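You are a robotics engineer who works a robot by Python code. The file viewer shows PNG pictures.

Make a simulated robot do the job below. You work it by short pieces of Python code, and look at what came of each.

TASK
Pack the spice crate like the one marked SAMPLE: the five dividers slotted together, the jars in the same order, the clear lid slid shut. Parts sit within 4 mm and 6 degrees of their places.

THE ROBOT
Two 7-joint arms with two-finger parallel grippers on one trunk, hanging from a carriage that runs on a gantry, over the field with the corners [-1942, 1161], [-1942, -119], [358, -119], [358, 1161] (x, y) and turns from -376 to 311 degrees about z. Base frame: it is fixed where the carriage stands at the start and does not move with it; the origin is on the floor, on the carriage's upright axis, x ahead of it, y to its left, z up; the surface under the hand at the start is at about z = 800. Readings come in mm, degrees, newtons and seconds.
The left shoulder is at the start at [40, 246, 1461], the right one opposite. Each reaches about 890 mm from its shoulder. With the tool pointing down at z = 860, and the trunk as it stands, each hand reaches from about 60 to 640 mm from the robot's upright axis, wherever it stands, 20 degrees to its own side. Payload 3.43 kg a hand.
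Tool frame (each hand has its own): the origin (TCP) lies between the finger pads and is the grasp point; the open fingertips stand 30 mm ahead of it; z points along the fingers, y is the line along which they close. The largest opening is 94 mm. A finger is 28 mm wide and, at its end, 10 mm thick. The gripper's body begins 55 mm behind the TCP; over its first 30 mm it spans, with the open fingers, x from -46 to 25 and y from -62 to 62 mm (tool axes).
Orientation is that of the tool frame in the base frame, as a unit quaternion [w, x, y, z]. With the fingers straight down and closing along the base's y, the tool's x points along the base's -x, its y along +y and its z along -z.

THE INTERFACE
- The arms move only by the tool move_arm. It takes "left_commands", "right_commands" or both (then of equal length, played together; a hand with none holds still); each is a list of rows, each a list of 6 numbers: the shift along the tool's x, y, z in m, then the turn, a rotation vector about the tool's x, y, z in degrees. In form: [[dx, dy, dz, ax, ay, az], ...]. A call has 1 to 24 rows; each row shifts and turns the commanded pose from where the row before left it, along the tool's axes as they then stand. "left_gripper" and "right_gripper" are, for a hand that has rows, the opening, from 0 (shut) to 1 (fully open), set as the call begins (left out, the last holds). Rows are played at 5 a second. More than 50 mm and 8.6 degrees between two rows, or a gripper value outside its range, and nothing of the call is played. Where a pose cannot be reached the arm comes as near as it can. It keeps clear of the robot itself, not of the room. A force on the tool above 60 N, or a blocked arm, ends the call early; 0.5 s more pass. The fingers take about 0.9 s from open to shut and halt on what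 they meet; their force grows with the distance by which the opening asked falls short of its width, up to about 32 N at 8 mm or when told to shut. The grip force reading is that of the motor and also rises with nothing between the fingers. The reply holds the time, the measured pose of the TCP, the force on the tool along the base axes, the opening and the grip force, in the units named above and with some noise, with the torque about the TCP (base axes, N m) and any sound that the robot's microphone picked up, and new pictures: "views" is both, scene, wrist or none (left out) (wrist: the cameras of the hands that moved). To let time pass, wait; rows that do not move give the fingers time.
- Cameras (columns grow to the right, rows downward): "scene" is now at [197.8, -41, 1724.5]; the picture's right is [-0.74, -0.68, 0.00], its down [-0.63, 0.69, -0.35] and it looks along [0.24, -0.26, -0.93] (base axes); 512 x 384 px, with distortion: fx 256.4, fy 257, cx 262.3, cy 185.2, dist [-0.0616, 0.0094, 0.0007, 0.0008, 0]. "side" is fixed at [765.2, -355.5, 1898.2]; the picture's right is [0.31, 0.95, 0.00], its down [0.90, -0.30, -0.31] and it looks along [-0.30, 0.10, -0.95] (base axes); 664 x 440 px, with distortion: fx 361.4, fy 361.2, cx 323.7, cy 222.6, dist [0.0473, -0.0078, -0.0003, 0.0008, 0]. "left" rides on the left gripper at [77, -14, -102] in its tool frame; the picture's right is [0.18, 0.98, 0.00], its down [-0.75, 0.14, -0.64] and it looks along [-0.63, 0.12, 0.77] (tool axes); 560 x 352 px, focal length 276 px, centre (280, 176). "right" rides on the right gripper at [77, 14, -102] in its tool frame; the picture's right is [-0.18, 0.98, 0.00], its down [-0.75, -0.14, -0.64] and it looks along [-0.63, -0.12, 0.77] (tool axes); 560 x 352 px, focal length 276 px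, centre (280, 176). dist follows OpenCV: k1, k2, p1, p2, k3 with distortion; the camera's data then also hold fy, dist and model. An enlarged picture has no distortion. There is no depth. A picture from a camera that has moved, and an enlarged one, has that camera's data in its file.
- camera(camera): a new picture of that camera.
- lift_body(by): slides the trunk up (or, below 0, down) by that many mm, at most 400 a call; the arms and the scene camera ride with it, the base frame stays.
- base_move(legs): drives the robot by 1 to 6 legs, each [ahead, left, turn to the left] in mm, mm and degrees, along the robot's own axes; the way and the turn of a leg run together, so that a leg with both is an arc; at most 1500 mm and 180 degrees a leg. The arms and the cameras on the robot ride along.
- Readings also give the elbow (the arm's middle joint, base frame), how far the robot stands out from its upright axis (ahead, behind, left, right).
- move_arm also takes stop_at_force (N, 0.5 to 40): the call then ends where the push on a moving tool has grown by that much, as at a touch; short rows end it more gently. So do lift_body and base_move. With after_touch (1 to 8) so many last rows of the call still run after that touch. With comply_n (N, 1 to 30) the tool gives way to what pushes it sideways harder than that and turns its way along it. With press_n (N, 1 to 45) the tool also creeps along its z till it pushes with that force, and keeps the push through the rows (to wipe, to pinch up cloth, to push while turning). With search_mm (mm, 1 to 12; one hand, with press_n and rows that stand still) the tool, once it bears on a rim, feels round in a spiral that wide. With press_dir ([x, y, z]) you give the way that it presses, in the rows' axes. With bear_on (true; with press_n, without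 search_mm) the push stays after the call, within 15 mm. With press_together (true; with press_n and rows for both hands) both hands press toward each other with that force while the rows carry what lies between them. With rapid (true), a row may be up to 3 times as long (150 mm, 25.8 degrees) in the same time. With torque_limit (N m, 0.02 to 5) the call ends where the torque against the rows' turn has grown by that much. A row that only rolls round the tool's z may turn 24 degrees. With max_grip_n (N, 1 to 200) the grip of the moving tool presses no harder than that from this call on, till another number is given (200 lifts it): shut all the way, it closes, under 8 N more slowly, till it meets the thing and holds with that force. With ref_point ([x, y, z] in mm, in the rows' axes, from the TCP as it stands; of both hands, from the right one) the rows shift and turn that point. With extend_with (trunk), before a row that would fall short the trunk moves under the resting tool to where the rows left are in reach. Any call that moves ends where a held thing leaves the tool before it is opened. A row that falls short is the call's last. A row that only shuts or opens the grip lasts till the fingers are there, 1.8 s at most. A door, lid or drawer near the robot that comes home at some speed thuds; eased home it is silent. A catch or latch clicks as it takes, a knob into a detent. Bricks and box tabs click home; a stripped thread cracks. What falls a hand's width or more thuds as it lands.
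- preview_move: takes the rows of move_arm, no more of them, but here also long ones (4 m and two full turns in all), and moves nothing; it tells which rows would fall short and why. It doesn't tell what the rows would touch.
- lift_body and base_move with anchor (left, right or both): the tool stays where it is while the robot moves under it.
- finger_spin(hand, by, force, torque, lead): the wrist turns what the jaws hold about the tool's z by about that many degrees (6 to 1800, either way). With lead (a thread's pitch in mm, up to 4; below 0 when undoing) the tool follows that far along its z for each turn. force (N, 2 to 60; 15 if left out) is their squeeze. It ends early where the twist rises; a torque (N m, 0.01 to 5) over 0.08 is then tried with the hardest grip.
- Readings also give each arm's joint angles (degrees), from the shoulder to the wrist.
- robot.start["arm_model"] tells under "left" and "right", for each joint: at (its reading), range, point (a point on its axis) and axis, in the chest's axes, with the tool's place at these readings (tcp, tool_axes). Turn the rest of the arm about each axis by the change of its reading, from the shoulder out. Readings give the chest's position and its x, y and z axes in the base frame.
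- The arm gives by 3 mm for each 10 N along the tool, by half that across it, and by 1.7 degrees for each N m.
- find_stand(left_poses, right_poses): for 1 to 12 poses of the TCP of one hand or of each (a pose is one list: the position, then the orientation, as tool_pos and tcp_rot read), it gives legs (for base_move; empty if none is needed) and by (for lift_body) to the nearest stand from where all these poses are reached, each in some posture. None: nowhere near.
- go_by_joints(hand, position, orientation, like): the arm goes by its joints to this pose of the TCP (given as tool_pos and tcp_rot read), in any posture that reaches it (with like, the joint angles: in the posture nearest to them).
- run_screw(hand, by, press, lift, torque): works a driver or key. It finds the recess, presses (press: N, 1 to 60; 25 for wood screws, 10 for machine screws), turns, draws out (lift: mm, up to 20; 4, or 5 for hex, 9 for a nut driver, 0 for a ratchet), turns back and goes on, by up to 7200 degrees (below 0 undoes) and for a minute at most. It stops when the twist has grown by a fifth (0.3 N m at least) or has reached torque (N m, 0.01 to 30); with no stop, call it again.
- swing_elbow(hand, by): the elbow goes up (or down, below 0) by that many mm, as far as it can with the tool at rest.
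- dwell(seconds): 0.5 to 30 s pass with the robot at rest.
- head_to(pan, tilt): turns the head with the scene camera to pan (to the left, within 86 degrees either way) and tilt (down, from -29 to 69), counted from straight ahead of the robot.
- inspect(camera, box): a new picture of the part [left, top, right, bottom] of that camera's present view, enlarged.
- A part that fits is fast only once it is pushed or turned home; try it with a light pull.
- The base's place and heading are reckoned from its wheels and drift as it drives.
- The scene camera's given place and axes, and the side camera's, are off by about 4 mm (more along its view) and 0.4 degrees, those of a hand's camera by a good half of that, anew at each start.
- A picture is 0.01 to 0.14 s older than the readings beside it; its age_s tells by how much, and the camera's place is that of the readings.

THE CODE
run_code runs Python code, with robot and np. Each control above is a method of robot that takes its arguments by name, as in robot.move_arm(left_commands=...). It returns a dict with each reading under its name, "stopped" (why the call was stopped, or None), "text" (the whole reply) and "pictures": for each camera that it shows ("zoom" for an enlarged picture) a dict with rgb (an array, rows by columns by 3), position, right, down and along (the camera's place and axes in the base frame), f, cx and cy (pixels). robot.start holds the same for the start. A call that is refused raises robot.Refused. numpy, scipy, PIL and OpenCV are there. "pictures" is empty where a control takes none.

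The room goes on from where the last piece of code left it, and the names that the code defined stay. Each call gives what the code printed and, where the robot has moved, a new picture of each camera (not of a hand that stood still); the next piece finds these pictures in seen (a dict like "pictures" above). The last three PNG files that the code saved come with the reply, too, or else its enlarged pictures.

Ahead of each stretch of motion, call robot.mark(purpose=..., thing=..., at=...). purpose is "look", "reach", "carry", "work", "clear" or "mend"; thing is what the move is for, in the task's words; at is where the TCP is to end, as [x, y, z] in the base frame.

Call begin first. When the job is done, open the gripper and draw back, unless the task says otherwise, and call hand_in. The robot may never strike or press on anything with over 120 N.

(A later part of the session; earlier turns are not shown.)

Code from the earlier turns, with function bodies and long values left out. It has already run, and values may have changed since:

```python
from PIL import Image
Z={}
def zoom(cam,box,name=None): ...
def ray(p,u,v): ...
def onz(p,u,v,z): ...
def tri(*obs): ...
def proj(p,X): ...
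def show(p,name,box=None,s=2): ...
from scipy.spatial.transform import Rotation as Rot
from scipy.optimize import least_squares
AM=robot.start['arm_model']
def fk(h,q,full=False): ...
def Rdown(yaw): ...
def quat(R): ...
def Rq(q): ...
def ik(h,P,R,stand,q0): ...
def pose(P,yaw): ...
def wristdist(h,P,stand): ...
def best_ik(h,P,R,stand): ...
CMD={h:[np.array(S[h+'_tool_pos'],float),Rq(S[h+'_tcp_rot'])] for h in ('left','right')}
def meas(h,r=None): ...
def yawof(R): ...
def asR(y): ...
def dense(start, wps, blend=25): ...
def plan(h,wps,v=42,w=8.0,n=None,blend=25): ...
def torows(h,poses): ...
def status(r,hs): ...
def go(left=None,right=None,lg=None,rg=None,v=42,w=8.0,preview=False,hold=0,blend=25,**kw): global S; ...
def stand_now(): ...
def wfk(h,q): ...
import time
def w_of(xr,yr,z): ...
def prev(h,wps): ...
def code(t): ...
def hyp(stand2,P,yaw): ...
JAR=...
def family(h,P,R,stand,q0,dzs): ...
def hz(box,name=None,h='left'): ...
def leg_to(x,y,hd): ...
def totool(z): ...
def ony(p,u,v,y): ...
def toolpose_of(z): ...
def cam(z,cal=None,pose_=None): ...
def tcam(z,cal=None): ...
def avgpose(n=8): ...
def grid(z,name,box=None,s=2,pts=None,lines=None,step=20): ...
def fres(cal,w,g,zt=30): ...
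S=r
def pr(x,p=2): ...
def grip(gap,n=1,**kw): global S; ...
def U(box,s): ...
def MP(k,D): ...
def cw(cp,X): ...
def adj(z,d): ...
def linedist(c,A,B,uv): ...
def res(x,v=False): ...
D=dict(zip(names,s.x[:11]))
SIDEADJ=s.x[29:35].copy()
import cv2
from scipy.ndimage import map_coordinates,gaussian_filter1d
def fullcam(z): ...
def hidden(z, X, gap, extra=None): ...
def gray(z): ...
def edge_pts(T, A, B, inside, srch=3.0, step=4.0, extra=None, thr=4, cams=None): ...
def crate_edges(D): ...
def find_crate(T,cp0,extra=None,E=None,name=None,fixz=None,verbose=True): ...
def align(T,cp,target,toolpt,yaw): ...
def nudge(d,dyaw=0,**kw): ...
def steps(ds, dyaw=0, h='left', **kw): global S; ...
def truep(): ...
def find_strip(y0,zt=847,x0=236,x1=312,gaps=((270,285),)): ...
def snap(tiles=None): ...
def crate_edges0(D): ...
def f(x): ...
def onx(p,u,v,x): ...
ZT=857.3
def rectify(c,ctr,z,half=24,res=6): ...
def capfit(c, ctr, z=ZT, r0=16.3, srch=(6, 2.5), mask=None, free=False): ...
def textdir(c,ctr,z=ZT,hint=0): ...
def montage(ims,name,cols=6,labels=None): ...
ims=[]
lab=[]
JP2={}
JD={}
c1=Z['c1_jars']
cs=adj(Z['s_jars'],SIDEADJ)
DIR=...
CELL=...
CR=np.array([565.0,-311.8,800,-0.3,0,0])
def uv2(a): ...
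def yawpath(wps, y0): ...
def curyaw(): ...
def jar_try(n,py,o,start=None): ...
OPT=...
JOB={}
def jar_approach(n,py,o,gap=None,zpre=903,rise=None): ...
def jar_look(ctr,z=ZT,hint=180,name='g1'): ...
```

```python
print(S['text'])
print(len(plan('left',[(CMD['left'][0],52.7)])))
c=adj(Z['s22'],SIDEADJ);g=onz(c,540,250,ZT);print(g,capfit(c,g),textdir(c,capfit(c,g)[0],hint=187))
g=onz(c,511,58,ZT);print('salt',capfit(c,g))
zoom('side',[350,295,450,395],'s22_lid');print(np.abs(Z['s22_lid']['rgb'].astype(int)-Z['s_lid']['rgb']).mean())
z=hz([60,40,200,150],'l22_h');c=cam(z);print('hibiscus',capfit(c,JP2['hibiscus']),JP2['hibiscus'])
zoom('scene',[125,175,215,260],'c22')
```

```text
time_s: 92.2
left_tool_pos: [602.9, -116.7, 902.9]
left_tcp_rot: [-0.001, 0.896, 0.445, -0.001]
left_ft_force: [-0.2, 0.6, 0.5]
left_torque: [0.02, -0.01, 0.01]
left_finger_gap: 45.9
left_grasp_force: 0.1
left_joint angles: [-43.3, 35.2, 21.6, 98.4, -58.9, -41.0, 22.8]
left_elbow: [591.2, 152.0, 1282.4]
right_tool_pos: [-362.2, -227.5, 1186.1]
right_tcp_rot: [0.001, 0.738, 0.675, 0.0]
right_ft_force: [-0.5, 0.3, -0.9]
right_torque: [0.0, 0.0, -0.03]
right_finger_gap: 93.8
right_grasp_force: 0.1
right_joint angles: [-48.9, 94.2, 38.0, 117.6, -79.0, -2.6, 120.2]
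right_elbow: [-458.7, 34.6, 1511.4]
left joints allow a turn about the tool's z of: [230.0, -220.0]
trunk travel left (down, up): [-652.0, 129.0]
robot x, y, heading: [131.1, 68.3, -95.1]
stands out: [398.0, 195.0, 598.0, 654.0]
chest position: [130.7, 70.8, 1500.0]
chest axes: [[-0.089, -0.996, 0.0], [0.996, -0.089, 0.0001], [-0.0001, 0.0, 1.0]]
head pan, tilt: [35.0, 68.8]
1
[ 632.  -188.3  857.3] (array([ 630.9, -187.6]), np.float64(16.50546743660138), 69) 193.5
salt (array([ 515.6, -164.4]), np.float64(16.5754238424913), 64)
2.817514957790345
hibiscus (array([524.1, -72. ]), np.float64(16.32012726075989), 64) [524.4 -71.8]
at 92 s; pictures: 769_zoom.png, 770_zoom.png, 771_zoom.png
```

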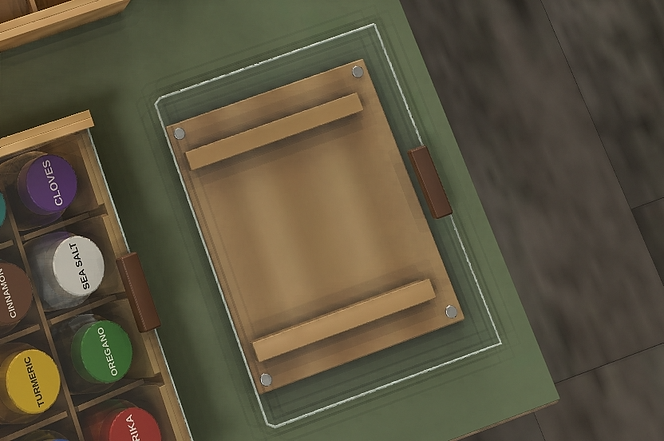

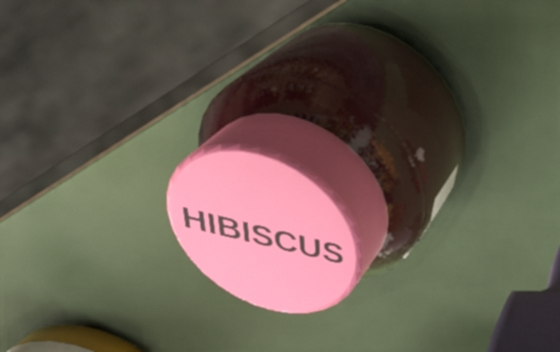

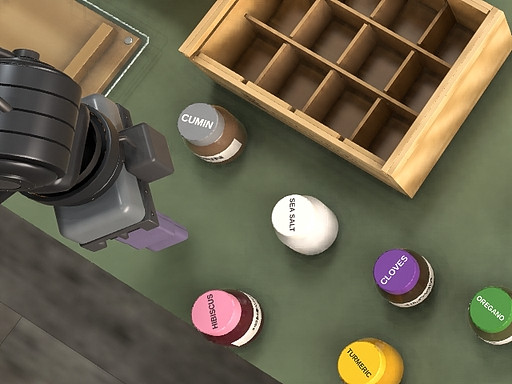

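```python
JP2['cumin']=np.array([630.9,-187.6]);DIR['cumin']=193.5
LO,HI=np.array(AM['left']['range']).T
def jac(h,q):
    m=AM[h];R=np.eye(3);t=np.zeros(3);ax=[];pts=[]
    for i in range(7):
        a=np.array(m['axis'][i],float);a/=np.linalg.norm(a);p=np.array(m['point'][i],float);ax.append(R@a);pts.append(R@p+t)
        Ri=Rot.from_rotvec(a*np.radians(q[i]-m['at'][i])).as_matrix();t=t+R@(p-Ri@p);R=R@Ri
    P=R@np.array(m['tcp'])+t;A=R@np.array(m['tool_axes']).T
    return P,A,np.array([np.r_[np.cross(a,P-p)/1000,a] for a,p in zip(ax,pts)]).T,pts
def track(q,poses,stand=None,Wt=None,h='left'):
    x,y,hd_,cz=stand or stand_now();Rb_=Rot.from_euler('z',hd_,degrees=True).as_matrix();q=np.array(q,float);out=[];Wt=np.ones(7) if Wt is None else Wt
    for P,R in poses:
        Pc=Rb_.T@(P-[x,y,cz]);Rc=Rb_.T@R
        for it in range(5):
            p,A,J,pts=jac(h,q);e=np.r_[(Pc-p)/1000,Rot.from_matrix(Rc@A.T).as_rotvec()]
            q=q+np.degrees(Wt*(J*Wt).T@np.linalg.solve((J*Wt)@(J*Wt).T+1e-7*np.eye(6),e)) if False else q+np.degrees(Wt*((J*Wt).T@np.linalg.solve((J*Wt)@(J*Wt).T+1e-7*np.eye(6),e)))
        out.append((q.copy(),jac(h,q)[3][3]))
    return out
def plan_from(start,wps,**k):
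    old=CMD['left'];CMD['left']=[np.array(start[0],float),asR(start[1])]
    try: return plan('left',wps,**k)
    finally: CMD['left']=old
HIST=[([-1,4,-15,79,-14,-77,-56],([251.5,-333.2,860.5],0),[([251.5,-333.2,935],0,18),([430,-322,965],45,80),([612,-310,950],90)],[1,1,41,90,5,-92,-41]),
([5,2,43,71,6,-76,-44],([614.7,-312,857.5],90),[([614.7,-312,925],90,15),([430,-340,940],45,80),([252.5,-361,920],0,20),([252.5,-361,892],0)],[2,2,-12,81,-16,-82,-57]),
([14,0,-16,60,-13,-74,-57],([228,-416.5,861],0),[([228,-416.5,900],0,12),([270,-390,950],0,40),([539,-336.9,962],-0.3,20),([539,-336.9,939],-0.3)],[0,1,37,89,-34,-90,-88]),
([0,1,37,89,-34,-89,-88],([539,-336,936],0),[([539,-336,859],0)],[-1,7,28,74,-25,-75,-89]),
([20,-2,-14,52,-10,-72,-61],([229,-446,859],0),[([229,-446,888],0,10),([275,-395,945],0,45),([541,-286,958],-0.4,20),([541,-286,935.5],-0.4)],[-6,-5,40,98,-29,-89,-97]),
([-6,-3,27,97,7,-90,-29],([514,-312,940],90),[([514,-312,857.6],90)],[-2,-4,29,81,11,-77,-36]),
([-7,3,32,82,-24,-76,-94],([542,-286.6,857],0),[([542,-286.6,925],0,10),([605,-117.6,928],52.7,18),([605,-117.6,903],52.7)],[-43,35,22,98,-59,-41,23])]
for q0,s0,w,q1 in HIST:
    o=track(q0,plan_from(s0,w));print(np.round(o[-1][0]).astype(int),q1)
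for q,el in o: print(np.round(q).astype(int),el)
```

```text
[  1   1  41  90   7 -92 -42] [1, 1, 41, 90, 5, -92, -41]
[  1   2 -12  81 -14 -82 -59] [2, 2, -12, 81, -16, -82, -57]
[  0   0  37  89 -33 -90 -89] [0, 1, 37, 89, -34, -90, -88]
[ -1   8  28  74 -28 -75 -85] [-1, 7, 28, 74, -25, -75, -89]
[ -6  -5  41  97 -32 -89 -95] [-6, -5, 40, 98, -29, -89, -97]
[ -3  -3  29  81   6 -77 -30] [-2, -4, 29, 81, 11, -77, -36]
[-10 -18  67 103 -17 -82 -84] [-43, 35, 22, 98, -59, -41, 23]
[ -7   1  35  86 -26 -79 -94] [  22.6  268.  -339.1]
[ -6  -3  39  93 -29 -86 -95] [  25.9  250.  -339.9]
[ -8  -5  42  97 -28 -88 -94] [  18.5  235.7 -339.4]
[ -9  -8  46  99 -26 -87 -92] [   8.8  223.5 -338. ]
[-10 -10  49 101 -25 -87 -90] [   1.5  211.2 -336.2]
[-11 -12  53 103 -23 -87 -88] [  -3.1  199.  -334.2]
[-11 -14  57 105 -21 -87 -87] [  -4.9  187.4 -332.1]
[-10 -16  61 106 -20 -86 -86] [  -3.8  176.7 -330.2]
[ -9 -18  66 107 -18 -86 -85] [  -0.1  167.7 -328.6]
[ -9 -18  68 105 -17 -84 -84] [  -0.4  166.9 -328.4]
[-10 -18  67 103 -17 -82 -84] [  -3.8  171.2 -328.9]
at 92 s; pictures: none, as the robot has not moved
```

```python
def margins(o):
    Q=np.array([q for q,_ in o]);E=np.array([e for _,e in o])
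    m=dict(j1=(Q[:,0]+66).min(),j4=min((144-Q[:,3]).min(),(Q[:,3]-15).min()),j5=(84-abs(Q[:,4])).min(),j6=(Q[:,5]+106).min(),j7=(172-abs(Q[:,6])).min(),el=(np.where(E[:,0]<150,E[:,1]-215,E[:,1]-160)/3).min())
    k=min(m,key=m.get);return m[k],k
def jar_wps(n,py,o,P,y0):
    gy=py-((179.7-DIR[n]+180)%360-180);g=JP2[n]-o*uv2(gy);c=cw(CR,np.r_[CELL[n],0])[:2]-o*uv2(py)
    old=CMD['left'];CMD['left']=[np.array(P,float),Rdown(y0)]
    W=yawpath([([P[0],P[1],925],y0,10),(np.r_[g,928],gy,18),(np.r_[g,878],gy,0),(np.r_[g,965],gy,25),(np.r_[c,968],py,18),(np.r_[c,882],py)],y0)
    CMD['left']=old
    return W,np.r_[c,882]
from functools import lru_cache
def sim_jar(q,P,y0,n,py,o,stand=None):
    W,Pe=jar_wps(n,py,o,P,y0);tr=track(q,plan_from((P,y0),W,v=70,w=20),stand);return margins(tr),tr[-1][0],Pe,tr
q=np.array(S['left_joint angles']);P=CMD['left'][0]
for n,os_ in OPT.items():
    for py,o in os_:
        m,qe,Pe,tr=sim_jar(q,P,52.7,n,py,o);print(n,py,round(m[0]),m[1],np.round(qe).astype(int))
```

```text
cumin 45 -2 j5 [  6  34 -11  71 -65 -51  28]
cumin 225 -7 j7 [  1  15  18  74 -53 -73 174]
cloves 135 -21 el [-12  15  20  87 -61 -69  93]
cloves -45 -6 j5 [-10  37  -6  86 -64 -51 -58]
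paprika 45 -18 el [ -6  15  41  74 -55 -72 -27]
paprika 225 -5 el [ -1   1  48  81  -6 -81  98]
ginger 135 0 el [  8   9  40  67 -10 -78  19]
ginger -45 -15 el [   6   23   28   59  -51  -68 -113]
oregano 90 -22 el [-10  14  35  80 -60 -70  29]
salt 90 -5 j5 [-14  30  10  84 -65 -56  62]
salt 270 -43 j7 [-12  11  30  85 -58 -72 214]
pepper 90 -8 el [  5  24  20  62 -56 -66  35]
pepper -90 -24 j5 [   7   32    7   60  -62  -55 -130]
hibiscus 90 -17794 j5 [ -9850  -5663  17331   6180 -17797  13956  -4061]
hibiscus -90 7 j5 [  14   44  -28   66  -62  -36 -101]
poppy 0 -44 el [ -1  25  28  64 -59 -64 -59]
poppy 180 -2 el [  1  11  43  71 -33 -77  84]
fennel 0 -20 el [ -6  14  18  82 -58 -72 -46]
fennel 180 -2 el [ -7  -2  25  88  -6 -81  76]
turmeric 90 -56 j5 [  48  -17  142  104 -132 -146   -2]
turmeric 45 -13 j5 [ -3  30  14  70 -64 -57   6]
cinnamon 90 -13 el [ -5  19  21  77 -61 -68  44]
cinnamon 45 -25 el [ -5  22  17  76 -63 -64   5]
at 92 s; pictures: none, as the robot has not moved
```

```python
_m=AM['left'];_ax=np.array(_m['axis'],float);_ax/=np.linalg.norm(_ax,axis=1)[:,None];_pt=np.array(_m['point'],float);_at=np.array(_m['at'],float);_tcp=np.array(_m['tcp'],float);_TA=np.array(_m['tool_axes'],float).T
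_K=np.array([[[0,-a[2],a[1]],[a[2],0,-a[0]],[-a[1],a[0],0]] for a in _ax]);_K2=_K@_K
def jacB(Q):
    B=len(Q);R=np.tile(np.eye(3),(B,1,1));t=np.zeros((B,3));ax=np.empty((B,7,3));pts=np.empty((B,7,3));th=np.radians(Q-_at)
    for i in range(7):
        ax[:,i]=R@_ax[i];pts[:,i]=R@_pt[i]+t
        R=R@(np.eye(3)+np.sin(th[:,i])[:,None,None]*_K[i]+(1-np.cos(th[:,i]))[:,None,None]*_K2[i]);t=pts[:,i]-R@_pt[i]
    P=R@_tcp+t;J=np.concatenate([np.cross(ax,P[:,None]-pts)/1000,ax],2).transpose(0,2,1)
    return P,R@_TA,J,pts[:,3]
def margB(Q,E):
    f=np.interp(E[:,0],[90,213,400],[226,150,60])
    return np.stack([Q[:,0]+66,np.minimum(144-Q[:,3],Q[:,3]-20),84-abs(Q[:,4]),Q[:,5]+108,172-abs(Q[:,6]),(E[:,1]-f)/2],1)
MN=['j1','j4','j5','j6','j7','el']
def trackB(Q,PY,ST_):
    # PY: (B,n,4) world x,y,z,yaw ; ST_: (B,4)
    Q=Q.copy();M=np.full((len(Q),6),99.);c,s=np.cos(np.radians(ST_[:,2])),np.sin(np.radians(ST_[:,2]))
    for k in range(PY.shape[1]):
        d=PY[:,k,:3]-ST_[:,[0,1,3]];Pc=np.stack([c*d[:,0]+s*d[:,1],-s*d[:,0]+c*d[:,1],d[:,2]],1);y=np.radians(PY[:,k,3]-ST_[:,2]);z=0*y
        Rc=np.stack([np.stack([np.cos(y),np.sin(y),z],1),np.stack([np.sin(y),-np.cos(y),z],1),np.stack([z,z,z-1],1)],1)
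        for it in range(2):
            p,A,J,E=jacB(Q);X=Rc@A.transpose(0,2,1);e=np.concatenate([(Pc-p)/1000,.5*np.stack([X[:,2,1]-X[:,1,2],X[:,0,2]-X[:,2,0],X[:,1,0]-X[:,0,1]],1)],1)
            Q+=np.clip(np.degrees((J.transpose(0,2,1)@np.linalg.solve(J@J.transpose(0,2,1)+1e-6*np.eye(6),e[...,None]))[...,0]),-25,25)
        M=np.minimum(M,margB(Q,E))
    return Q,M
def seg(pts,ns):
    return np.concatenate([np.linspace(a,b,n+1)[1:] for a,b,n in zip(pts[:-1],pts[1:],ns)])
def jar_PY(n,py,o,s):
    gy=py-((179.7-DIR[n]+180)%360-180);g=JP2[n]-o*uv2(gy);c=cw(CR,np.r_[CELL[n],0])[:2]-o*uv2(py)
    return seg(np.array([s,[s[0],s[1],925,s[3]],[*g,925,gy],[*g,878,gy],[*g,962,gy],[*c,965,py],[*c,882,py]],float),[1,9,1,2,9,2])
PRE=dict(hibiscus=['cumin'],fennel=['cumin','cloves'],salt=['cloves'],oregano=['paprika'],poppy=['paprika','ginger'],pepper=['ginger'])
OPT2=dict(OPT);OPT2['turmeric']=[(y,0) for y in (0,45,90,135)];OPT2['cinnamon']=[(y,0) for y in (0,45,90,135)];OPT2['salt']=[(90,0),(-90,0)];OPT2['oregano']=[(90,0),(-90,0)]
def beam(starts,stand,todo,done0=(),W=40,first=None,cap=14):
    B=[(0,99,q,s,tuple(),tag) for q,s,tag in starts]
    for step in range(len(todo)):
        C=[]
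        for b in B:
            dn=set(x[0] for x in b[4])|set(done0)
            for n in ([first] if first and step==0 else todo):
                if n in dn or any(p not in dn for p in PRE.get(n,[])): continue
                for py,o in OPT2[n]: C.append((b,n,py,o,jar_PY(n,py,o,b[3])))
        Q,M=trackB(np.array([c[0][2] for c in C]),np.array([c[4] for c in C]),np.tile(stand,(len(C),1)).astype(float));m=np.nan_to_num(M.min(1),nan=-99)
        N=[(c[0][0]+max(0,cap-mm)**2+np.abs(np.diff(np.r_[c[0][3][3],c[4][:,3]])).sum()/15,min(c[0][1],mm),q,c[4][-1],c[0][4]+((c[1],c[2],c[3],round(float(mm)),MN[int(np.argmin(np.nan_to_num(Mi)))]),),c[0][5]) for c,q,mm,Mi in zip(C,Q,m,M)]
        N.sort(key=lambda b:b[0]);B=[];cnt={}
        for b in N:
            key=frozenset(x[0] for x in b[4]);cnt[key]=cnt.get(key,0)+1
            if cnt[key]<=3: B.append(b)
            if len(B)>=W: break
    return B
def postures(P,yaw,stand,j5s=(-45,-30,-15,0,15,30)):
    out=[]
    x,y,hd_,cz=stand;Rb_=Rot.from_euler('z',hd_,degrees=True).as_matrix();Pc=Rb_.T@(np.array(P,float)-[x,y,cz]);Rc=Rb_.T@Rdown(yaw)
    for j5 in j5s:
        def f(q):
            p,A,_,_=jacB(q[None]);return np.r_[p[0]-Pc,300*Rot.from_matrix(A[0].T@Rc).as_rotvec(),3*(q[4]-j5)]
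        s=least_squares(f,[-10,10,10,95,j5,-80,yaw-hd_-200]);
        if np.linalg.norm(s.fun)<1: out.append((s.x,np.r_[P,yaw],j5))
    return out
t0=time.time();ALL=list(CELL)
for stand in [(130,71,-95,1500),(150,110,-85,1500),(200,60,-75,1500),(200,20,-60,1500),(240,-30,-50,1500)]:
    b=beam(postures([630,-180,903],55,stand),stand,ALL,first='cumin',W=25)[0];print(stand,round(b[0]),round(b[1]),b[5],[(x[0][:4],x[1],x[3],x[4]) for x in b[4]],round(time.time()-t0),flush=True)
```

```text
(130, 71, -95, 1500) 14546 -57 -45 [('cumi', 45, -3, 'el'), ('turm', 0, -27, 'j5'), ('papr', 225, 0, 'el'), ('cinn', 135, -6, 'el'), ('ging', 135, -5, 'el'), ('oreg', 90, -9, 'el'), ('pepp', -90, -5, 'el'), ('clov', -45, -27, 'el'), ('fenn', 0, -8, 'el'), ('salt', 90, -40, 'el'), ('popp', 0, -8, 'el'), ('hibi', 90, -57, 'el')] 2
(150, 110, -85, 1500) 8255 -44 -15 [('cumi', 45, 7, 'el'), ('papr', 45, 4, 'el'), ('cinn', 0, 0, 'el'), ('oreg', 90, 6, 'el'), ('clov', -45, 3, 'el'), ('fenn', 0, 6, 'el'), ('salt', 90, -5, 'el'), ('ging', -45, 4, 'el'), ('pepp', -90, -2, 'j7'), ('turm', 0, 0, 'j7'), ('hibi', -90, -43, 'el'), ('popp', 0, -44, 'el')] 3
(200, 60, -75, 1500) 8189 -48 -15 [('cumi', 45, -1, 'el'), ('papr', 45, 4, 'el'), ('clov', -45, 0, 'el'), ('salt', 90, 4, 'el'), ('turm', 45, 8, 'el'), ('ging', -45, -11, 'el'), ('fenn', 0, 5, 'el'), ('hibi', -90, -9, 'el'), ('pepp', -90, -1, 'el'), ('oreg', -90, -2, 'el'), ('popp', 0, -48, 'el'), ('cinn', 0, -30, 'el')] 5
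(200, 20, -60, 1500) 7853 -47 -30 [('cumi', 45, 3, 'el'), ('papr', 45, -1, 'el'), ('oreg', 90, 7, 'el'), ('turm', 90, 6, 'el'), ('clov', -45, -6, 'el'), ('fenn', 0, -4, 'el'), ('salt', 90, 6, 'el'), ('ging', -45, -17, 'el'), ('cinn', 0, -22, 'el'), ('pepp', -90, -7, 'el'), ('popp', 0, -47, 'el'), ('hibi', -90, 2, 'el')] 6
(240, -30, -50, 1500) 10072 -50 -45 [('cumi', 45, -6, 'el'), ('hibi', 90, -4, 'el'), ('turm', 90, -2, 'el'), ('clov', 135, 0, 'el'), ('papr', 45, -6, 'el'), ('oreg', 90, 6, 'el'), ('salt', 90, 7, 'el'), ('cinn', 0, -27, 'el'), ('ging', 135, -23, 'el'), ('fenn', 0, -8, 'el'), ('popp', 0, -50, 'el'), ('pepp', -90, -12, 'el')] 8
at 92 s; pictures: none, as the robot has not moved
```

```python
rng=np.random.default_rng(0);RES=[];t0=time.time()
while time.time()-t0<100:
    hd_=rng.uniform(-100,-35);sh=np.array([rng.uniform(380,620),rng.uniform(-120,120)]);cz=rng.uniform(1520,1620)
    b_=sh-Rot.from_euler('z',hd_,degrees=True).apply([40,246,0])[:2]
    if b_[0]>355 or b_[1]<-115: continue
    stand=(round(b_[0]),round(b_[1]),round(hd_),round(cz));ps=postures([630,-180,903],55,stand,(-50,-35,-20))
    if not ps: continue
    b=beam(ps,stand,ALL,first='cumin',W=15)[0];RES.append((b[0],stand,b,sh))
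RES.sort(key=lambda r:r[0]);print(len(RES))
for sc,stand,b,sh in RES[:8]: print(stand,sh.round(),round(b[0]),round(b[1]),b[5],[(x[0][:4],x[1],x[3],x[4]) for x in b[4]])
```

```text
115
(195, 124, -92, 1565) [439.  74.] 1388 -9 -50 [('cumi', 45, 15, 'j5'), ('papr', 45, 19, 'el'), ('oreg', 90, 14, 'el'), ('cinn', 0, 19, 'j5'), ('turm', 45, 25, 'el'), ('clov', -45, 13, 'j5'), ('fenn', 0, 26, 'el'), ('ging', -45, -1, 'el'), ('salt', 90, 5, 'el'), ('popp', 0, -9, 'el'), ('hibi', -90, -8, 'el'), ('pepp', -90, 12, 'el')]
(188, -93, -44, 1538) [388.  55.] 1448 -17 -50 [('cumi', 45, 15, 'j5'), ('turm', 90, 12, 'el'), ('clov', 135, 14, 'el'), ('papr', 45, 16, 'el'), ('oreg', 90, 11, 'el'), ('fenn', 0, 11, 'el'), ('ging', -45, 3, 'el'), ('salt', 90, 12, 'el'), ('pepp', -90, 8, 'el'), ('popp', 0, -17, 'el'), ('cinn', 0, 0, 'el'), ('hibi', -90, 11, 'el')]
(215, 162, -95, 1567) [458. 103.] 1586 -11 -50 [('cumi', 45, 16, 'j5'), ('papr', 45, 16, 'el'), ('turm', 90, 17, 'el'), ('oreg', 90, 17, 'el'), ('clov', -45, 14, 'j5'), ('cinn', 0, 13, 'el'), ('salt', 90, 15, 'el'), ('hibi', -90, 3, 'j4'), ('ging', -45, -7, 'el'), ('pepp', -90, -5, 'j4'), ('popp', 0, -11, 'el'), ('fenn', 0, 20, 'el')]
(157, 11, -76, 1613) [405.  31.] 1895 -15 -35 [('cumi', 45, 23, 'j4'), ('papr', 45, 14, 'el'), ('oreg', 90, 14, 'el'), ('clov', -45, 26, 'el'), ('fenn', 0, 34, 'el'), ('turm', 45, 23, 'el'), ('hibi', -90, 8, 'j4'), ('ging', -45, -7, 'el'), ('pepp', -90, -7, 'j4'), ('salt', 90, 21, 'j5'), ('popp', 0, -15, 'el'), ('cinn', 0, 6, 'el')]
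(204, -112, -70, 1590) [449. -65.] 2086 -27 -35 [('cumi', 45, 31, 'j6'), ('turm', 45, 28, 'j5'), ('cinn', 45, 14, 'el'), ('papr', 45, 24, 'el'), ('clov', -45, 26, 'j1'), ('oreg', -90, 30, 'j5'), ('salt', 90, 16, 'el'), ('fenn', 0, 23, 'el'), ('ging', -45, -4, 'el'), ('hibi', -90, 11, 'el'), ('popp', 0, -27, 'el'), ('pepp', -90, 10, 'el')]
(189, 104, -83, 1543) [438.  93.] 2126 -25 -50 [('cumi', 45, 15, 'j5'), ('turm', 45, 12, 'j5'), ('cinn', 0, 12, 'j5'), ('papr', 45, 9, 'el'), ('oreg', 90, 10, 'el'), ('hibi', -90, 8, 'j5'), ('clov', -45, 16, 'el'), ('salt', 90, 7, 'el'), ('ging', -45, -6, 'el'), ('fenn', 0, 15, 'el'), ('popp', 0, -25, 'el'), ('pepp', -90, 8, 'el')]
(180, -91, -46, 1560) [383.  52.] 2134 -27 -35 [('cumi', 45, 14, 'el'), ('papr', 45, 15, 'el'), ('clov', -45, 14, 'j5'), ('turm', 0, 26, 'j5'), ('salt', 90, 15, 'el'), ('oreg', 90, 11, 'el'), ('fenn', 0, 14, 'el'), ('hibi', -90, 14, 'j5'), ('cinn', 0, -1, 'el'), ('ging', -45, 12, 'el'), ('popp', 0, -27, 'el'), ('pepp', -90, 0, 'j7')]
(163, -53, -53, 1571) [384.  62.] 2240 -25 -50 [('cumi', 45, 17, 'j5'), ('turm', 45, 16, 'j5'), ('cinn', 0, 13, 'el'), ('papr', 45, 20, 'el'), ('clov', -45, 15, 'j5'), ('oreg', -90, 16, 'j5'), ('salt', 90, 20, 'el'), ('hibi', -90, 9, 'j4'), ('ging', -45, -4, 'j4'), ('pepp', -90, -3, 'j4'), ('popp', 0, -25, 'el'), ('fenn', 0, 12, 'el')]
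at 92 s; pictures: none, as the robot has not moved
```

```python
qn=np.array(S['left_joint angles']);Pn=CMD['left'][0]
GA=['cumin','paprika','ginger','poppy','pepper','oregano','cinnamon']
BA={}
for dz in (30,50,70,90):
    stand=(130.7,71,-95.1,1500+dz);s0=np.r_[Pn+[0,0,dz],52.7]
    for G in (GA,GA+['fennel','cloves'],GA+['fennel','cloves','turmeric']):
        b=beam([(qn,s0,'now')],stand,G,first='cumin',W=30)[0];BA[dz,len(G)]=b;print(dz,round(b[0]),round(b[1]),[(x[0][:4],x[1],x[3],x[4]) for x in b[4]])
```

```text
30 908 -5 [('cumi', 225, 10, 'el'), ('papr', 45, -5, 'j5'), ('ging', 135, -2, 'el'), ('pepp', 90, 5, 'el'), ('oreg', -90, 10, 'j5'), ('popp', 0, 8, 'j5'), ('cinn', 0, 5, 'el')]
30 794 -3 [('cumi', 225, 10, 'el'), ('ging', -45, -3, 'j5'), ('pepp', -90, 9, 'j5'), ('clov', -45, 25, 'j5'), ('fenn', 0, 13, 'j5'), ('papr', 45, -3, 'j5'), ('oreg', -90, 10, 'j5'), ('cinn', 45, 7, 'el'), ('popp', 0, 8, 'el')]
30 801 -3 [('cumi', 225, 10, 'el'), ('ging', -45, -3, 'j5'), ('turm', 0, 23, 'j4'), ('pepp', -90, 10, 'j5'), ('clov', -45, 25, 'j5'), ('fenn', 0, 13, 'j5'), ('papr', 45, -3, 'j5'), ('oreg', -90, 10, 'j5'), ('cinn', 45, 8, 'el'), ('popp', 0, 7, 'j5')]
50 87 9 [('cumi', 45, 9, 'j5'), ('cinn', 90, 21, 'el'), ('ging', -45, 11, 'j5'), ('papr', 45, 12, 'j5'), ('popp', 0, 16, 'j5'), ('oreg', -90, 12, 'j5'), ('pepp', -90, 13, 'j5')]
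50 138 8 [('cumi', 45, 9, 'j5'), ('ging', -45, 11, 'j5'), ('clov', -45, 17, 'j5'), ('papr', 45, 13, 'el'), ('fenn', 0, 15, 'el'), ('popp', 0, 10, 'el'), ('cinn', 0, 8, 'el'), ('pepp', -90, 11, 'el'), ('oreg', -90, 11, 'j5')]
50 195 5 [('cumi', 45, 9, 'j5'), ('ging', -45, 11, 'j5'), ('clov', -45, 17, 'j5'), ('turm', 0, 14, 'j5'), ('cinn', 45, 13, 'j5'), ('papr', 45, 13, 'el'), ('popp', 0, 18, 'el'), ('fenn', 0, 5, 'el'), ('pepp', -90, 13, 'el'), ('oreg', -90, 8, 'j5')]
70 27 12 [('cumi', 45, 15, 'j5'), ('papr', 45, 15, 'j5'), ('ging', -45, 12, 'j4'), ('popp', 0, 17, 'el'), ('cinn', 0, 23, 'el'), ('pepp', -90, 18, 'j5'), ('oreg', -90, 14, 'j5')]
70 41 12 [('cumi', 45, 15, 'j5'), ('papr', 45, 15, 'j5'), ('cinn', 45, 20, 'j5'), ('ging', -45, 12, 'j4'), ('popp', 0, 17, 'el'), ('clov', -45, 13, 'el'), ('fenn', 0, 12, 'el'), ('pepp', -90, 17, 'el'), ('oreg', -90, 15, 'j5')]
70 263 -1 [('cumi', 45, 15, 'j5'), ('papr', 45, 15, 'j5'), ('cinn', 45, 20, 'j5'), ('clov', -45, 17, 'j5'), ('fenn', 0, 25, 'j5'), ('turm', 0, 15, 'j5'), ('ging', -45, 18, 'j4'), ('popp', 0, -1, 'el'), ('pepp', -90, 14, 'el'), ('oreg', -90, 16, 'j7')]
90 136 5 [('cumi', 225, 5, 'el'), ('ging', 135, 11, 'j4'), ('pepp', 90, 14, 'el'), ('cinn', 45, 21, 'j5'), ('papr', 45, 21, 'j5'), ('oreg', 90, 20, 'el'), ('popp', 0, 17, 'j4')]
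90 146 5 [('cumi', 225, 5, 'el'), ('ging', 135, 11, 'j4'), ('pepp', 90, 14, 'el'), ('cinn', 45, 21, 'j5'), ('papr', 45, 21, 'j5'), ('oreg', 90, 20, 'el'), ('popp', 0, 17, 'j4'), ('clov', -45, 22, 'j5'), ('fenn', 0, 32, 'j5')]
90 390 -4 [('cumi', 45, 21, 'j5'), ('clov', -45, 27, 'j5'), ('fenn', 0, 21, 'j5'), ('cinn', 0, 21, 'j5'), ('papr', 45, 20, 'el'), ('ging', -45, 7, 'j4'), ('turm', 0, 22, 'j1'), ('popp', 0, -4, 'el'), ('pepp', -90, 14, 'j4'), ('oreg', -90, 21, 'j5')]
at 92 s; pictures: none, as the robot has not moved
```

```python
def check(poses,q=None,verbose=True):
    tr=track(S['left_joint angles'] if q is None else q,poses);M=margB(np.array([a for a,_ in tr]),np.array([e for _,e in tr])).min(0)
    if verbose: print('margins',dict(zip(MN,M.round().astype(int).tolist())),'end q',tr[-1][0].round().astype(int).tolist())
    return M.min()
def safe_go(W,minm=5,v=42,w=8.0,**kw):
    pl=plan('left',W,v,w)
    if check(pl)<minm: print('NOT MOVED: margin');return None
    t=robot.preview_move(left_commands=torows('left',pl)[:24])['text']
    if 'every row' not in t: print('NOT MOVED',t);return None
    t0=S['time_s'];r=go(left=W,v=v,w=w,**kw);print('  rows',len(pl),'took %.1f'%(S['time_s']-t0));return r
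def jar_approach(n,py,o,gap=None,zpre=903,rise=True,purpose='reach'):
    gy=py-((179.7-DIR[n]+180)%360-180);g=JP2[n]-o*uv2(gy);P=CMD['left'][0];y0=curyaw()
    JOB.update(n=n,py=py,o=o,gy=gy)
    robot.mark(purpose=purpose,thing=n+' jar',at=[g[0],g[1],878])
    W=yawpath(([([P[0],P[1],925],y0,10)] if rise else [])+[(np.r_[g,928],gy,18),(np.r_[g,zpre],gy)],y0)
    return safe_go(W,lg=gap) is not None
robot.mark(purpose='mend',thing='cumin jar',at=[637,-177,903])
S=robot.lift_body(by=70)
for h in CMD: CMD[h]=[meas(h)[0],Rdown(yawof(meas(h)[1]))]
status(S,['left']);print(stand_now())
if jar_approach('cumin',45,-12.5,46,rise=False): a,t,loc,z1=jar_look(JP2['cumin'],hint=DIR['cumin'])
```

```text
t 93.6 stopped: None
  left P [ 603.4 -116.9  973.9] yaw 52.82 err [0. 0. 0.] [ 0.05  0.15 -0.  ] F [0.3, -0.7, -0.7] T [0.02, 0.0, 0.01] gap 45.9 grip 0.0 q [-43, 35, 22, 98, -59, -41, 22]
(129.6, 71.0, np.float64(-95.10624172054028), 1569.2)
margins {'j1': 26, 'j4': 50, 'j5': 25, 'j6': 67, 'j7': 150, 'el': 112} end q [-25, 36, 13, 74, -52, -39, 15]
t 94.9 stopped: None
  left P [ 638.  -177.1  901.2] yaw 58.82 err [ 0.6 -0.2 -1.8] [-0.14 -0.21  0.02] F [0.2, 0.6, 0.3] T [-0.01, 0.01, -0.03] gap 45.9 grip 0.1 q [-25, 36, 12, 74, -51, -39, 15]
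  rows 4 took 1.3
cap [ 632.66 -193.31] r 16.48 n 66 text 193.5 in tool [-16.47   4.96  45.33] camtool [ 636.82 -176.64  902.64] yaw 58.8
at 95 s; pictures: scene, right, left, side, g1.png
```

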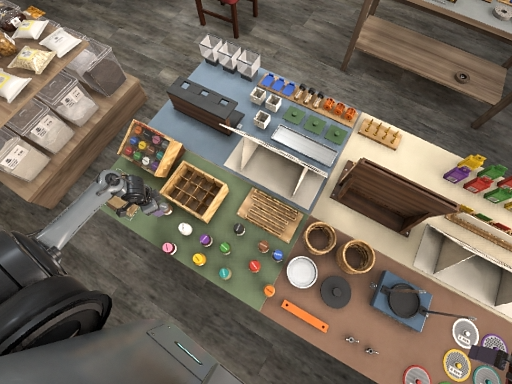

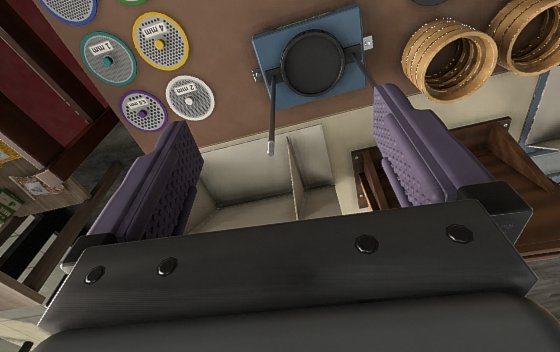

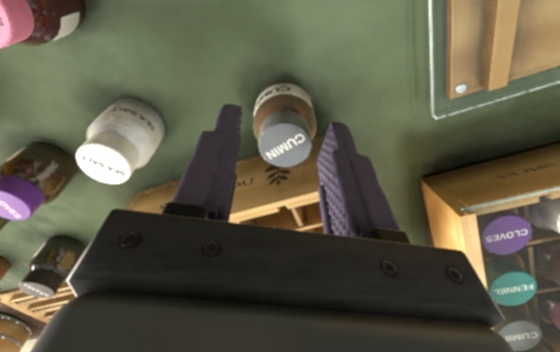

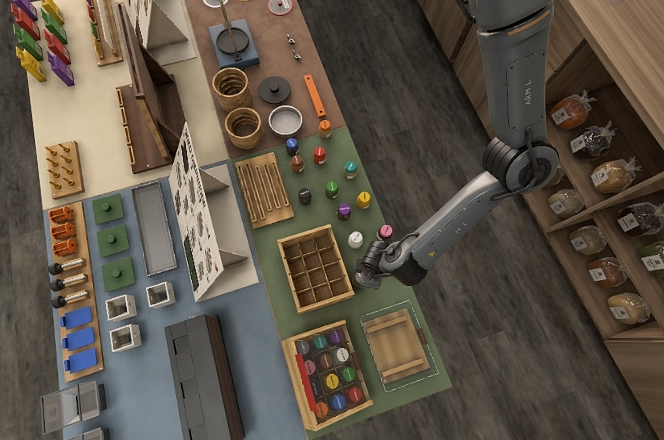

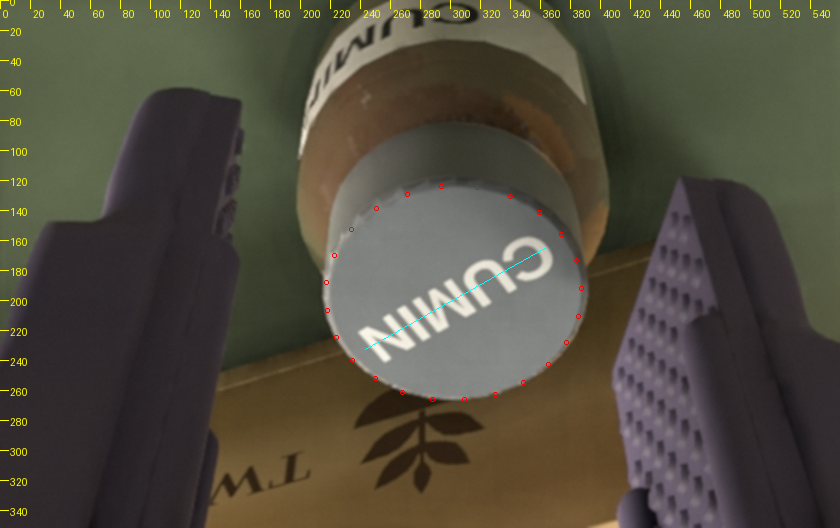

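```python
z=hz([50,85,210,195]);print('salt',capfit(cam(z),JP2['salt'],free=True),JP2['salt'])
z=zoom('side',[335,240,400,305]);c=adj(z,SIDEADJ);print('cumin side',capfit(c,a))
z=zoom('scene',[140,180,215,260])
```

```text
salt (array([ 514. , -164.1]), np.float64(16.358813316329677), 56) [ 515.9 -164.4]
cumin side (array([ 633.9, -192.7]), np.float64(16.49022483203378), 45)
at 95 s; pictures: 778_zoom.png, 779_zoom.png, 780_zoom.png
```

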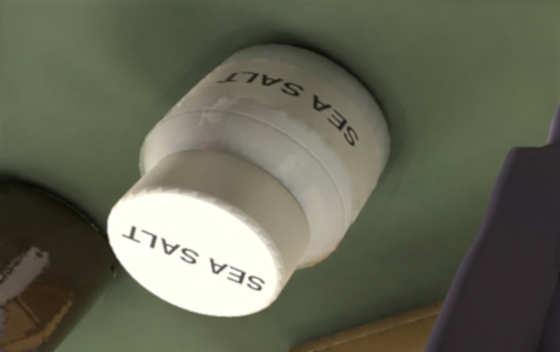

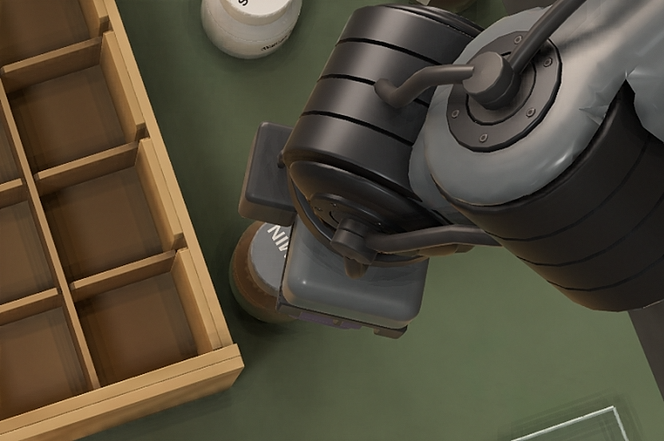

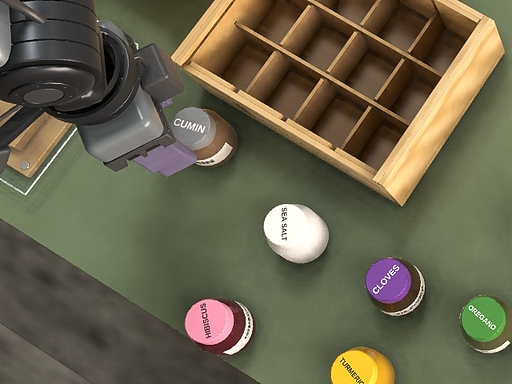

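```python
DEPTH=9.5
def jar_descend(a,t,z1):
    P,R=toolpose_of(z1);gy=JOB['py']-((179.7-t+180)%360-180);dyaw=(gy-yawof(R)+180)%360-180
    tgt=np.r_[a-JOB['o']*uv2(gy),ZT+30-DEPTH];d=tgt-P-(R@[0,0,25]+[0,0,25])
    print('descend',pr(d),'dyaw %.1f'%dyaw)
    dz=d[2];steps([[d[0]*.7,d[1]*.7,dz*.25],[d[0]*.3,d[1]*.3,dz*.35],[0,0,dz*.28],[0,0,dz*.12]],dyaw=dyaw,left_gripper=46/94)
jar_descend(a,t,z1)
a,t,loc,z1=jar_look(a,hint=t)
```

```text
descend [  2.24  -5.97 -24.84] dyaw 0.0
t 96.2 stopped: None
  left P [ 639.7 -182.   877.8] yaw 58.82 err [ 0.1  0.9 -0.4] [-0.14 -0.21  0.01] F [0.6, 0.8, -0.3] T [0.04, -0.02, -0.01] gap 45.9 grip 0.0 q [-21, 35, 9, 67, -47, -37, 11]
cap [ 632.66 -193.19] r 16.33 n 66 text 193.8 in tool [-12.46   0.2   20.85] camtool [ 638.83 -182.39  878.16] yaw 58.9
at 96 s; pictures: scene, left, side, g1.png
```

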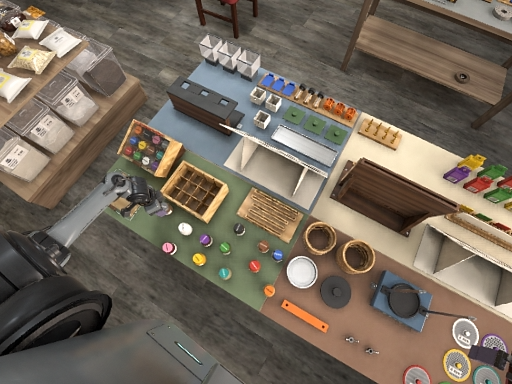

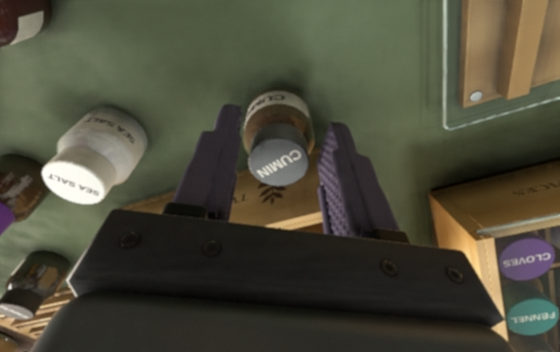

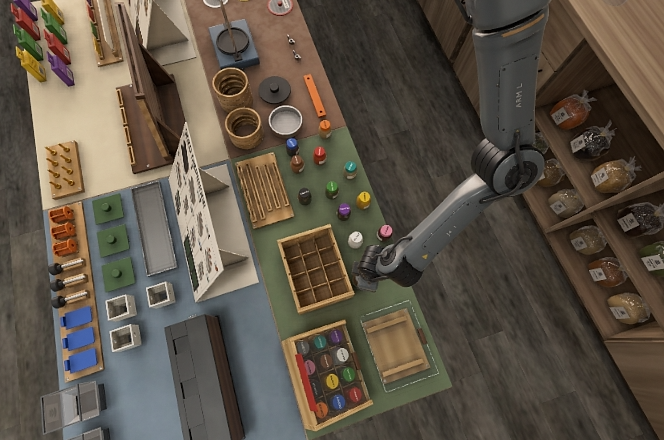

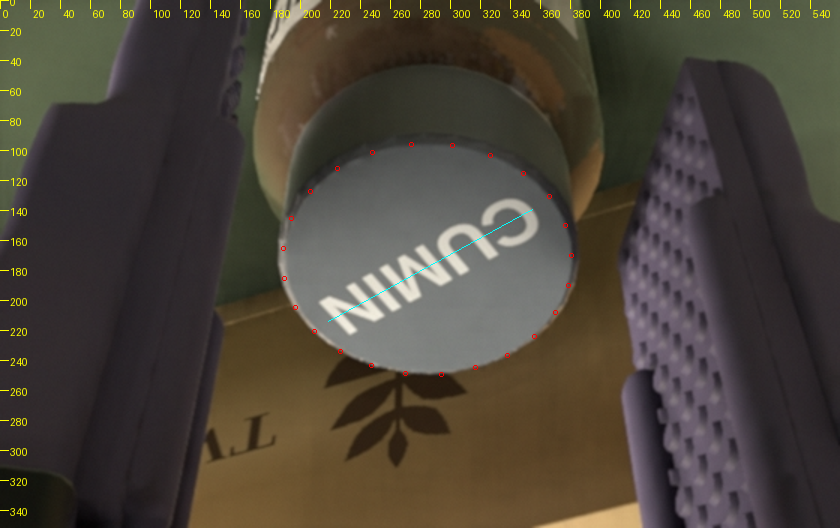

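```python
grip(0,max_grip_n=16)
a,t,loc,z1=jar_look(a,hint=t);JOB['loc']=loc;JOB['tz']=t-yawof(toolpose_of(z1)[1]);JOB['zg']=(toolpose_of(z1)[0][2]+meas('left')[0][2])/2
```

```text
t 97.3 stopped: None
  left P [ 639.7 -182.   877.6] yaw 58.82 err [ 0.1  0.9 -0.6] [-0.14 -0.21  0.01] F [-0.3, 0.7, -0.2] T [0.0, 0.02, -0.01] gap 32.8 grip 14.4 q [-21, 35, 9, 67, -47, -37, 11]
cap [ 632.48 -192.98] r 16.28 n 52 text 196.2 in tool [-12.43   0.02  20.66] camtool [ 638.79 -182.3   877.98] yaw 58.9
at 97 s; pictures: scene, left, side, g1.png
```

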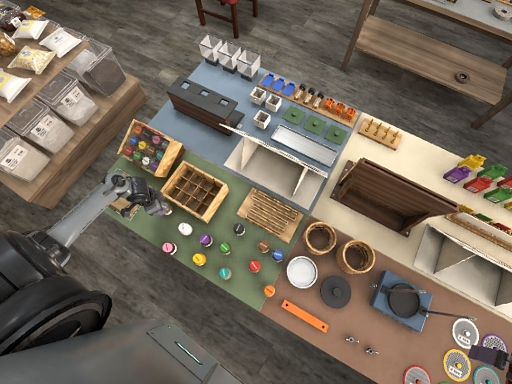

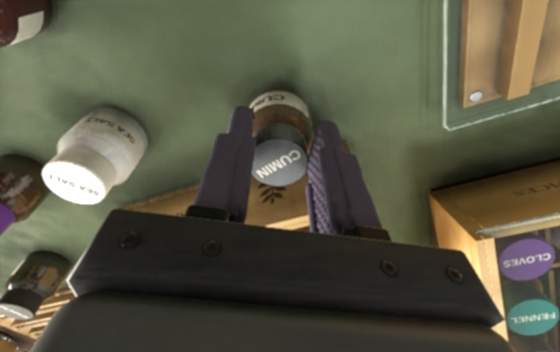

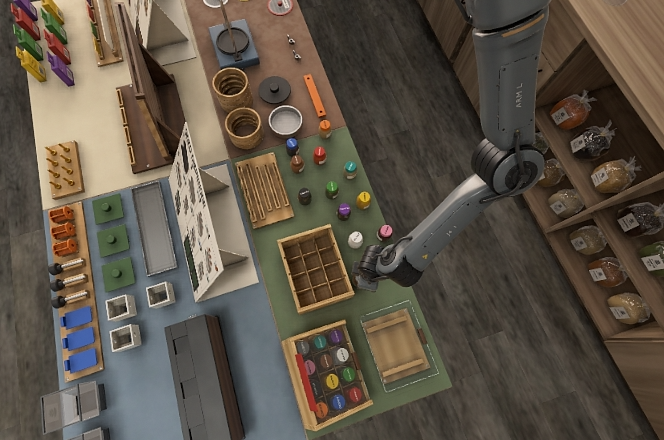

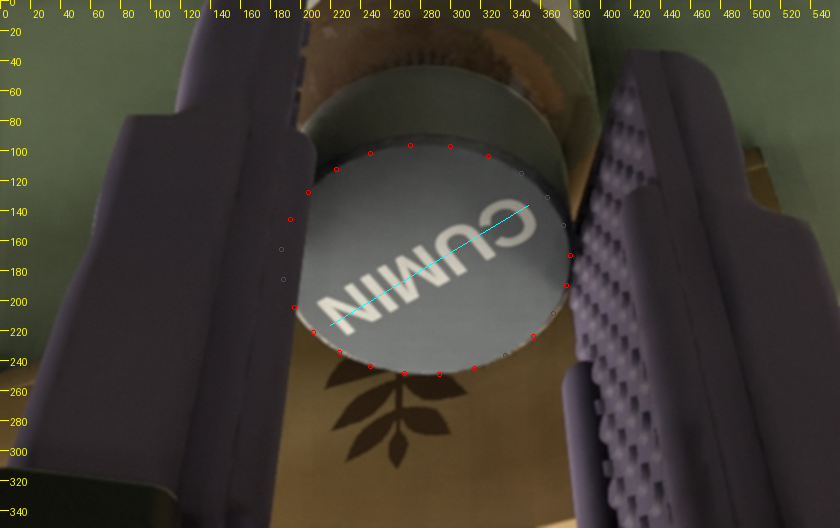

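```python
PLACED=[]
def slab(o,d,lo,hi,tmax=0.995):
    d=np.where(abs(d)<1e-9,1e-9,d);t0=(np.array(lo)-o)/d;t1=(np.array(hi)-o)/d
    return max(np.minimum(t0,t1).max(),0)<min(np.maximum(t0,t1).min(),tmax)
def all_edges(D):
    L,W,H,Hf,Wi,Li,p=[D[k] for k in ('L','W','H','Hf','Wi','Li','p')];E={};zd=45.7
    for s,nm in ((-1,'xm'),(1,'xp')):
        E[nm]=([s*L,-W+3,H],[s*L,W-3,H],[-s,0,0]);E[nm+'i']=([s*Li,-Wi+3,H],[s*Li,Wi-3,H],[s,0,0])
    E['back']=([-L+3,-W,H],[L-3,-W,H],[0,1,0]);E['front']=([-Li+3,W,Hf],[Li-3,W,Hf],[0,-1,0])
    for k in range(4):
        E['bi%d'%k]=([(k-2)*p+7,-Wi,H],[(k-1)*p-7,-Wi,H],[0,-1,0]);E['fi%d'%k]=([(k-2)*p+7,Wi,Hf],[(k-1)*p-7,Wi,Hf],[0,1,0])
    for s in (-1,1):
        for j,y in enumerate((-25,25)): E['L%d%s'%(j,'+-'[s<0])]=([-93,y+s*1.5,zd],[93,y+s*1.5,zd],[0,-s,0])
        for j,x in enumerate((-50,0,50)):
            for k,y in enumerate((-50,0,50)): E['S%d%s%d'%(j,'+-'[s<0],k)]=([x+s*1.5,y-18,zd],[x+s*1.5,y+18,zd],[-s,0,0])
    return {k:tuple(np.array(a,float) for a in v) for k,v in E.items()}
EALL=all_edges(D)
def find_crate2(T,cp0,held=None,extra=None,zprior=None,name=None,srchs=(4,1.3)):
    cp=np.array(cp0,float);cams=[cam(z) for z in T];L,W,H,Hf,Wi,Li=[D[k] for k in ('L','W','H','Hf','Wi','Li')];m=1.5
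    boxes=[([-L-m,-W-m,0],[-Li+m,W+m,H+m]),([Li-m,-W-m,0],[L+m,W+m,H+m]),([-L,-W-m,0],[L,-Wi+m,H+m]),([-L,Wi-m,0],[L,W+m,Hf+m])]
    jb=[([CELL[n][0]-19,CELL[n][1]-19,0],[CELL[n][0]+19,CELL[n][1]+19,64]) for n in PLACED]
    ex=list(extra or [])
    if held is not None: ex+=[([held[0]-19,held[1]-19,held[2]-2],[held[0]+19,held[1]+19,held[2]+20]),([held[0]-24,held[1]-24,held[2]+17],[held[0]+24,held[1]+24,held[2]+59])]
    for srch in srchs:
        Rc=Rot.from_euler('z',cp[3],degrees=True).as_matrix();o=Rc.T@(cams[0]['position']-cp[:3]);ob={}
        for k,(a,b,n) in EALL.items():
            wall=k[0] not in 'LS'
            if wall and (o-a)@n*(1 if k in('xm','xp','back','front') else 1)<(0 if k in('xm','xp','back','front') else -1e9): continue   # outer face is seen: weak edge
            if k in('xmi','xpi') and (o-a)@n<0: continue     # lit inner face: weak edge
            pts=edge_pts(T,cw(cp,a),cw(cp,b),cw(cp,n)-cp[:3],min(srch,2.6) if not wall else srch,extra=ex,cams=cams,thr=2.5);keep=[]
            for i,uv in pts:
                X=Rc.T@(onz(cams[i],*uv,cp[2]+a[2])-cp[:3])
                if any(slab(o,X-o,*bx) for bx in (jb if wall else boxes+jb)): continue
                keep.append((i,uv))
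            if len(keep)>=3: ob[k]=keep
        rays={k:np.array([ray(cams[i],*uv)[1] for i,uv in pts]) for k,pts in ob.items()};oc=cams[0]['position']
        def rs(x,split=False):
            c=np.r_[x,cp[4:]];out={}
            for k,d in rays.items():
                a,b,n=EALL[k];A,B=cw(c,a),cw(c,b);nn=np.cross(A-oc,B-oc);nn/=np.linalg.norm(nn)
                out[k]=(d@nn)*(A[2]-oc[2])/d[:,2]/(.25 if k[0] not in 'LS' else .5)
            if split: return out
            return np.r_[np.concatenate(list(out.values())),0 if zprior is None else (x[2]-zprior)/.7]
        s=least_squares(rs,cp[:4],loss='cauchy',f_scale=1);cp[:4]=s.x
    o_=rs(s.x,True);sd=np.sqrt(np.diag(np.linalg.inv(s.jac.T@s.jac)))
    print('crate',pr(cp[:4]),'sd',pr(sd),' '.join('%s:%d/%.1f'%(k,len(v),np.median(v)*(.25 if k[0] not in 'LS' else .5)) for k,v in o_.items()))
    if name:
        z=hz([0,0,560,352]);c=fullcam(z)
        grid(z,name,(0,0,560,260),2,pts=[proj(c,onz(cams[i],*uv,cp[2]+EALL[k][0][2])) for k,v in ob.items() for i,uv in v],step=100)
    return cp
def jar_in_hand(name='g2'):
    z0=hz([0,0,560,352]);P,R=toolpose_of(z0);X=P+R@JOB['loc']
    a,t,loc,z1=jar_look(X,X[2],hint=yawof(R)+JOB['tz'],name=name);return loc
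def jar_carry(zstop,inward=4,lift=963):
    n=JOB['n'];X,Y=CELL[n];off=np.array([-np.sign(X)*(abs(X)>70),-np.sign(Y)])*inward
    py=179.7-JOB['tz'];py=JOB['py']+(py-JOB['py']+180)%360-180;JOB['py2']=py
    c=cw(CR,np.r_[np.array(CELL[n])+off,0])[:2]-(Rdown(py)@JOB['loc'])[:2];P=CMD['left'][0];y0=curyaw()
    robot.mark(purpose='carry',thing=n+' jar',at=[c[0],c[1],883])
    return safe_go(yawpath([([P[0],P[1],lift+4],y0,22),(np.r_[c,lift+7],py,8),(np.r_[c,zstop],py)],y0),v=40)
def jar_err(T,cp,shift=(0,0)):
    P,R=toolpose_of(T[0]);X=P+R@(JOB['loc']+[0,0,JOB['zg']-800-JOB['loc'][2]]);G=cw(cp,np.r_[np.array(CELL[JOB['n']])+shift,5.2]);e=G-X
    print('jar bottom to go',pr(e),'camtool',pr(P),'tilt',pr(np.degrees(Rot.from_matrix(R@Rdown(yawof(R)).T).as_rotvec())[:2]));return e
JOB['tz']=193.7-58.9
if jar_carry(962,inward=1):
    loc=jar_in_hand();T=snap();cp=find_crate2(T,CR,held=JOB['loc'],name='g1');e=jar_err(T,cp)
```

```text
margins {'j1': 39, 'j4': 52, 'j5': 13, 'j6': 51, 'j7': 143, 'el': 97} end q [4, 31, -3, 73, -68, -56, 25]
t 99.6 stopped: None
  left P [ 499.4 -353.2  960.5] yaw 45.28 err [-0.1 -1.6 -1.5] [ 0.26 -0.02  0.38] F [0.8, -0.4, -0.3] T [0.02, 0.01, 0.0] gap 32.8 grip 13.9 q [5, 31, -3, 72, -67, -57, 25]
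  rows 9 took 2.3
cap [ 489.74 -363.19] r 16.24 n 47 text 179.8 in tool [-12.47   0.07  20.66] camtool [ 498.44 -354.4   961.12] yaw 45.1
crate [ 564.53 -313.36  799.53   -0.18] sd [0.08 0.1  0.18 0.05] xm:18/-0.1 back:31/-0.1 bi1:9/-0.4 bi2:9/-0.1 bi3:6/0.1 L0-:22/0.5 L1-:6/-0.0 S0-0:6/-0.2 S0-1:7/0.1 S1-0:9/0.2 S2-0:3/0.1 L0+:23/0.3 L1+:4/-0.0 S0+0:7/-0.1 S0+1:7/0.2 S1+0:9/0.3 S2+0:3/0.1
jar bottom to go [ -0.51  -0.24 -78.53] camtool [ 498.44 -354.4   961.12] tilt [ 0.24 -0.15]
at 100 s; pictures: scene, left, side, g2.png, g1.png
```

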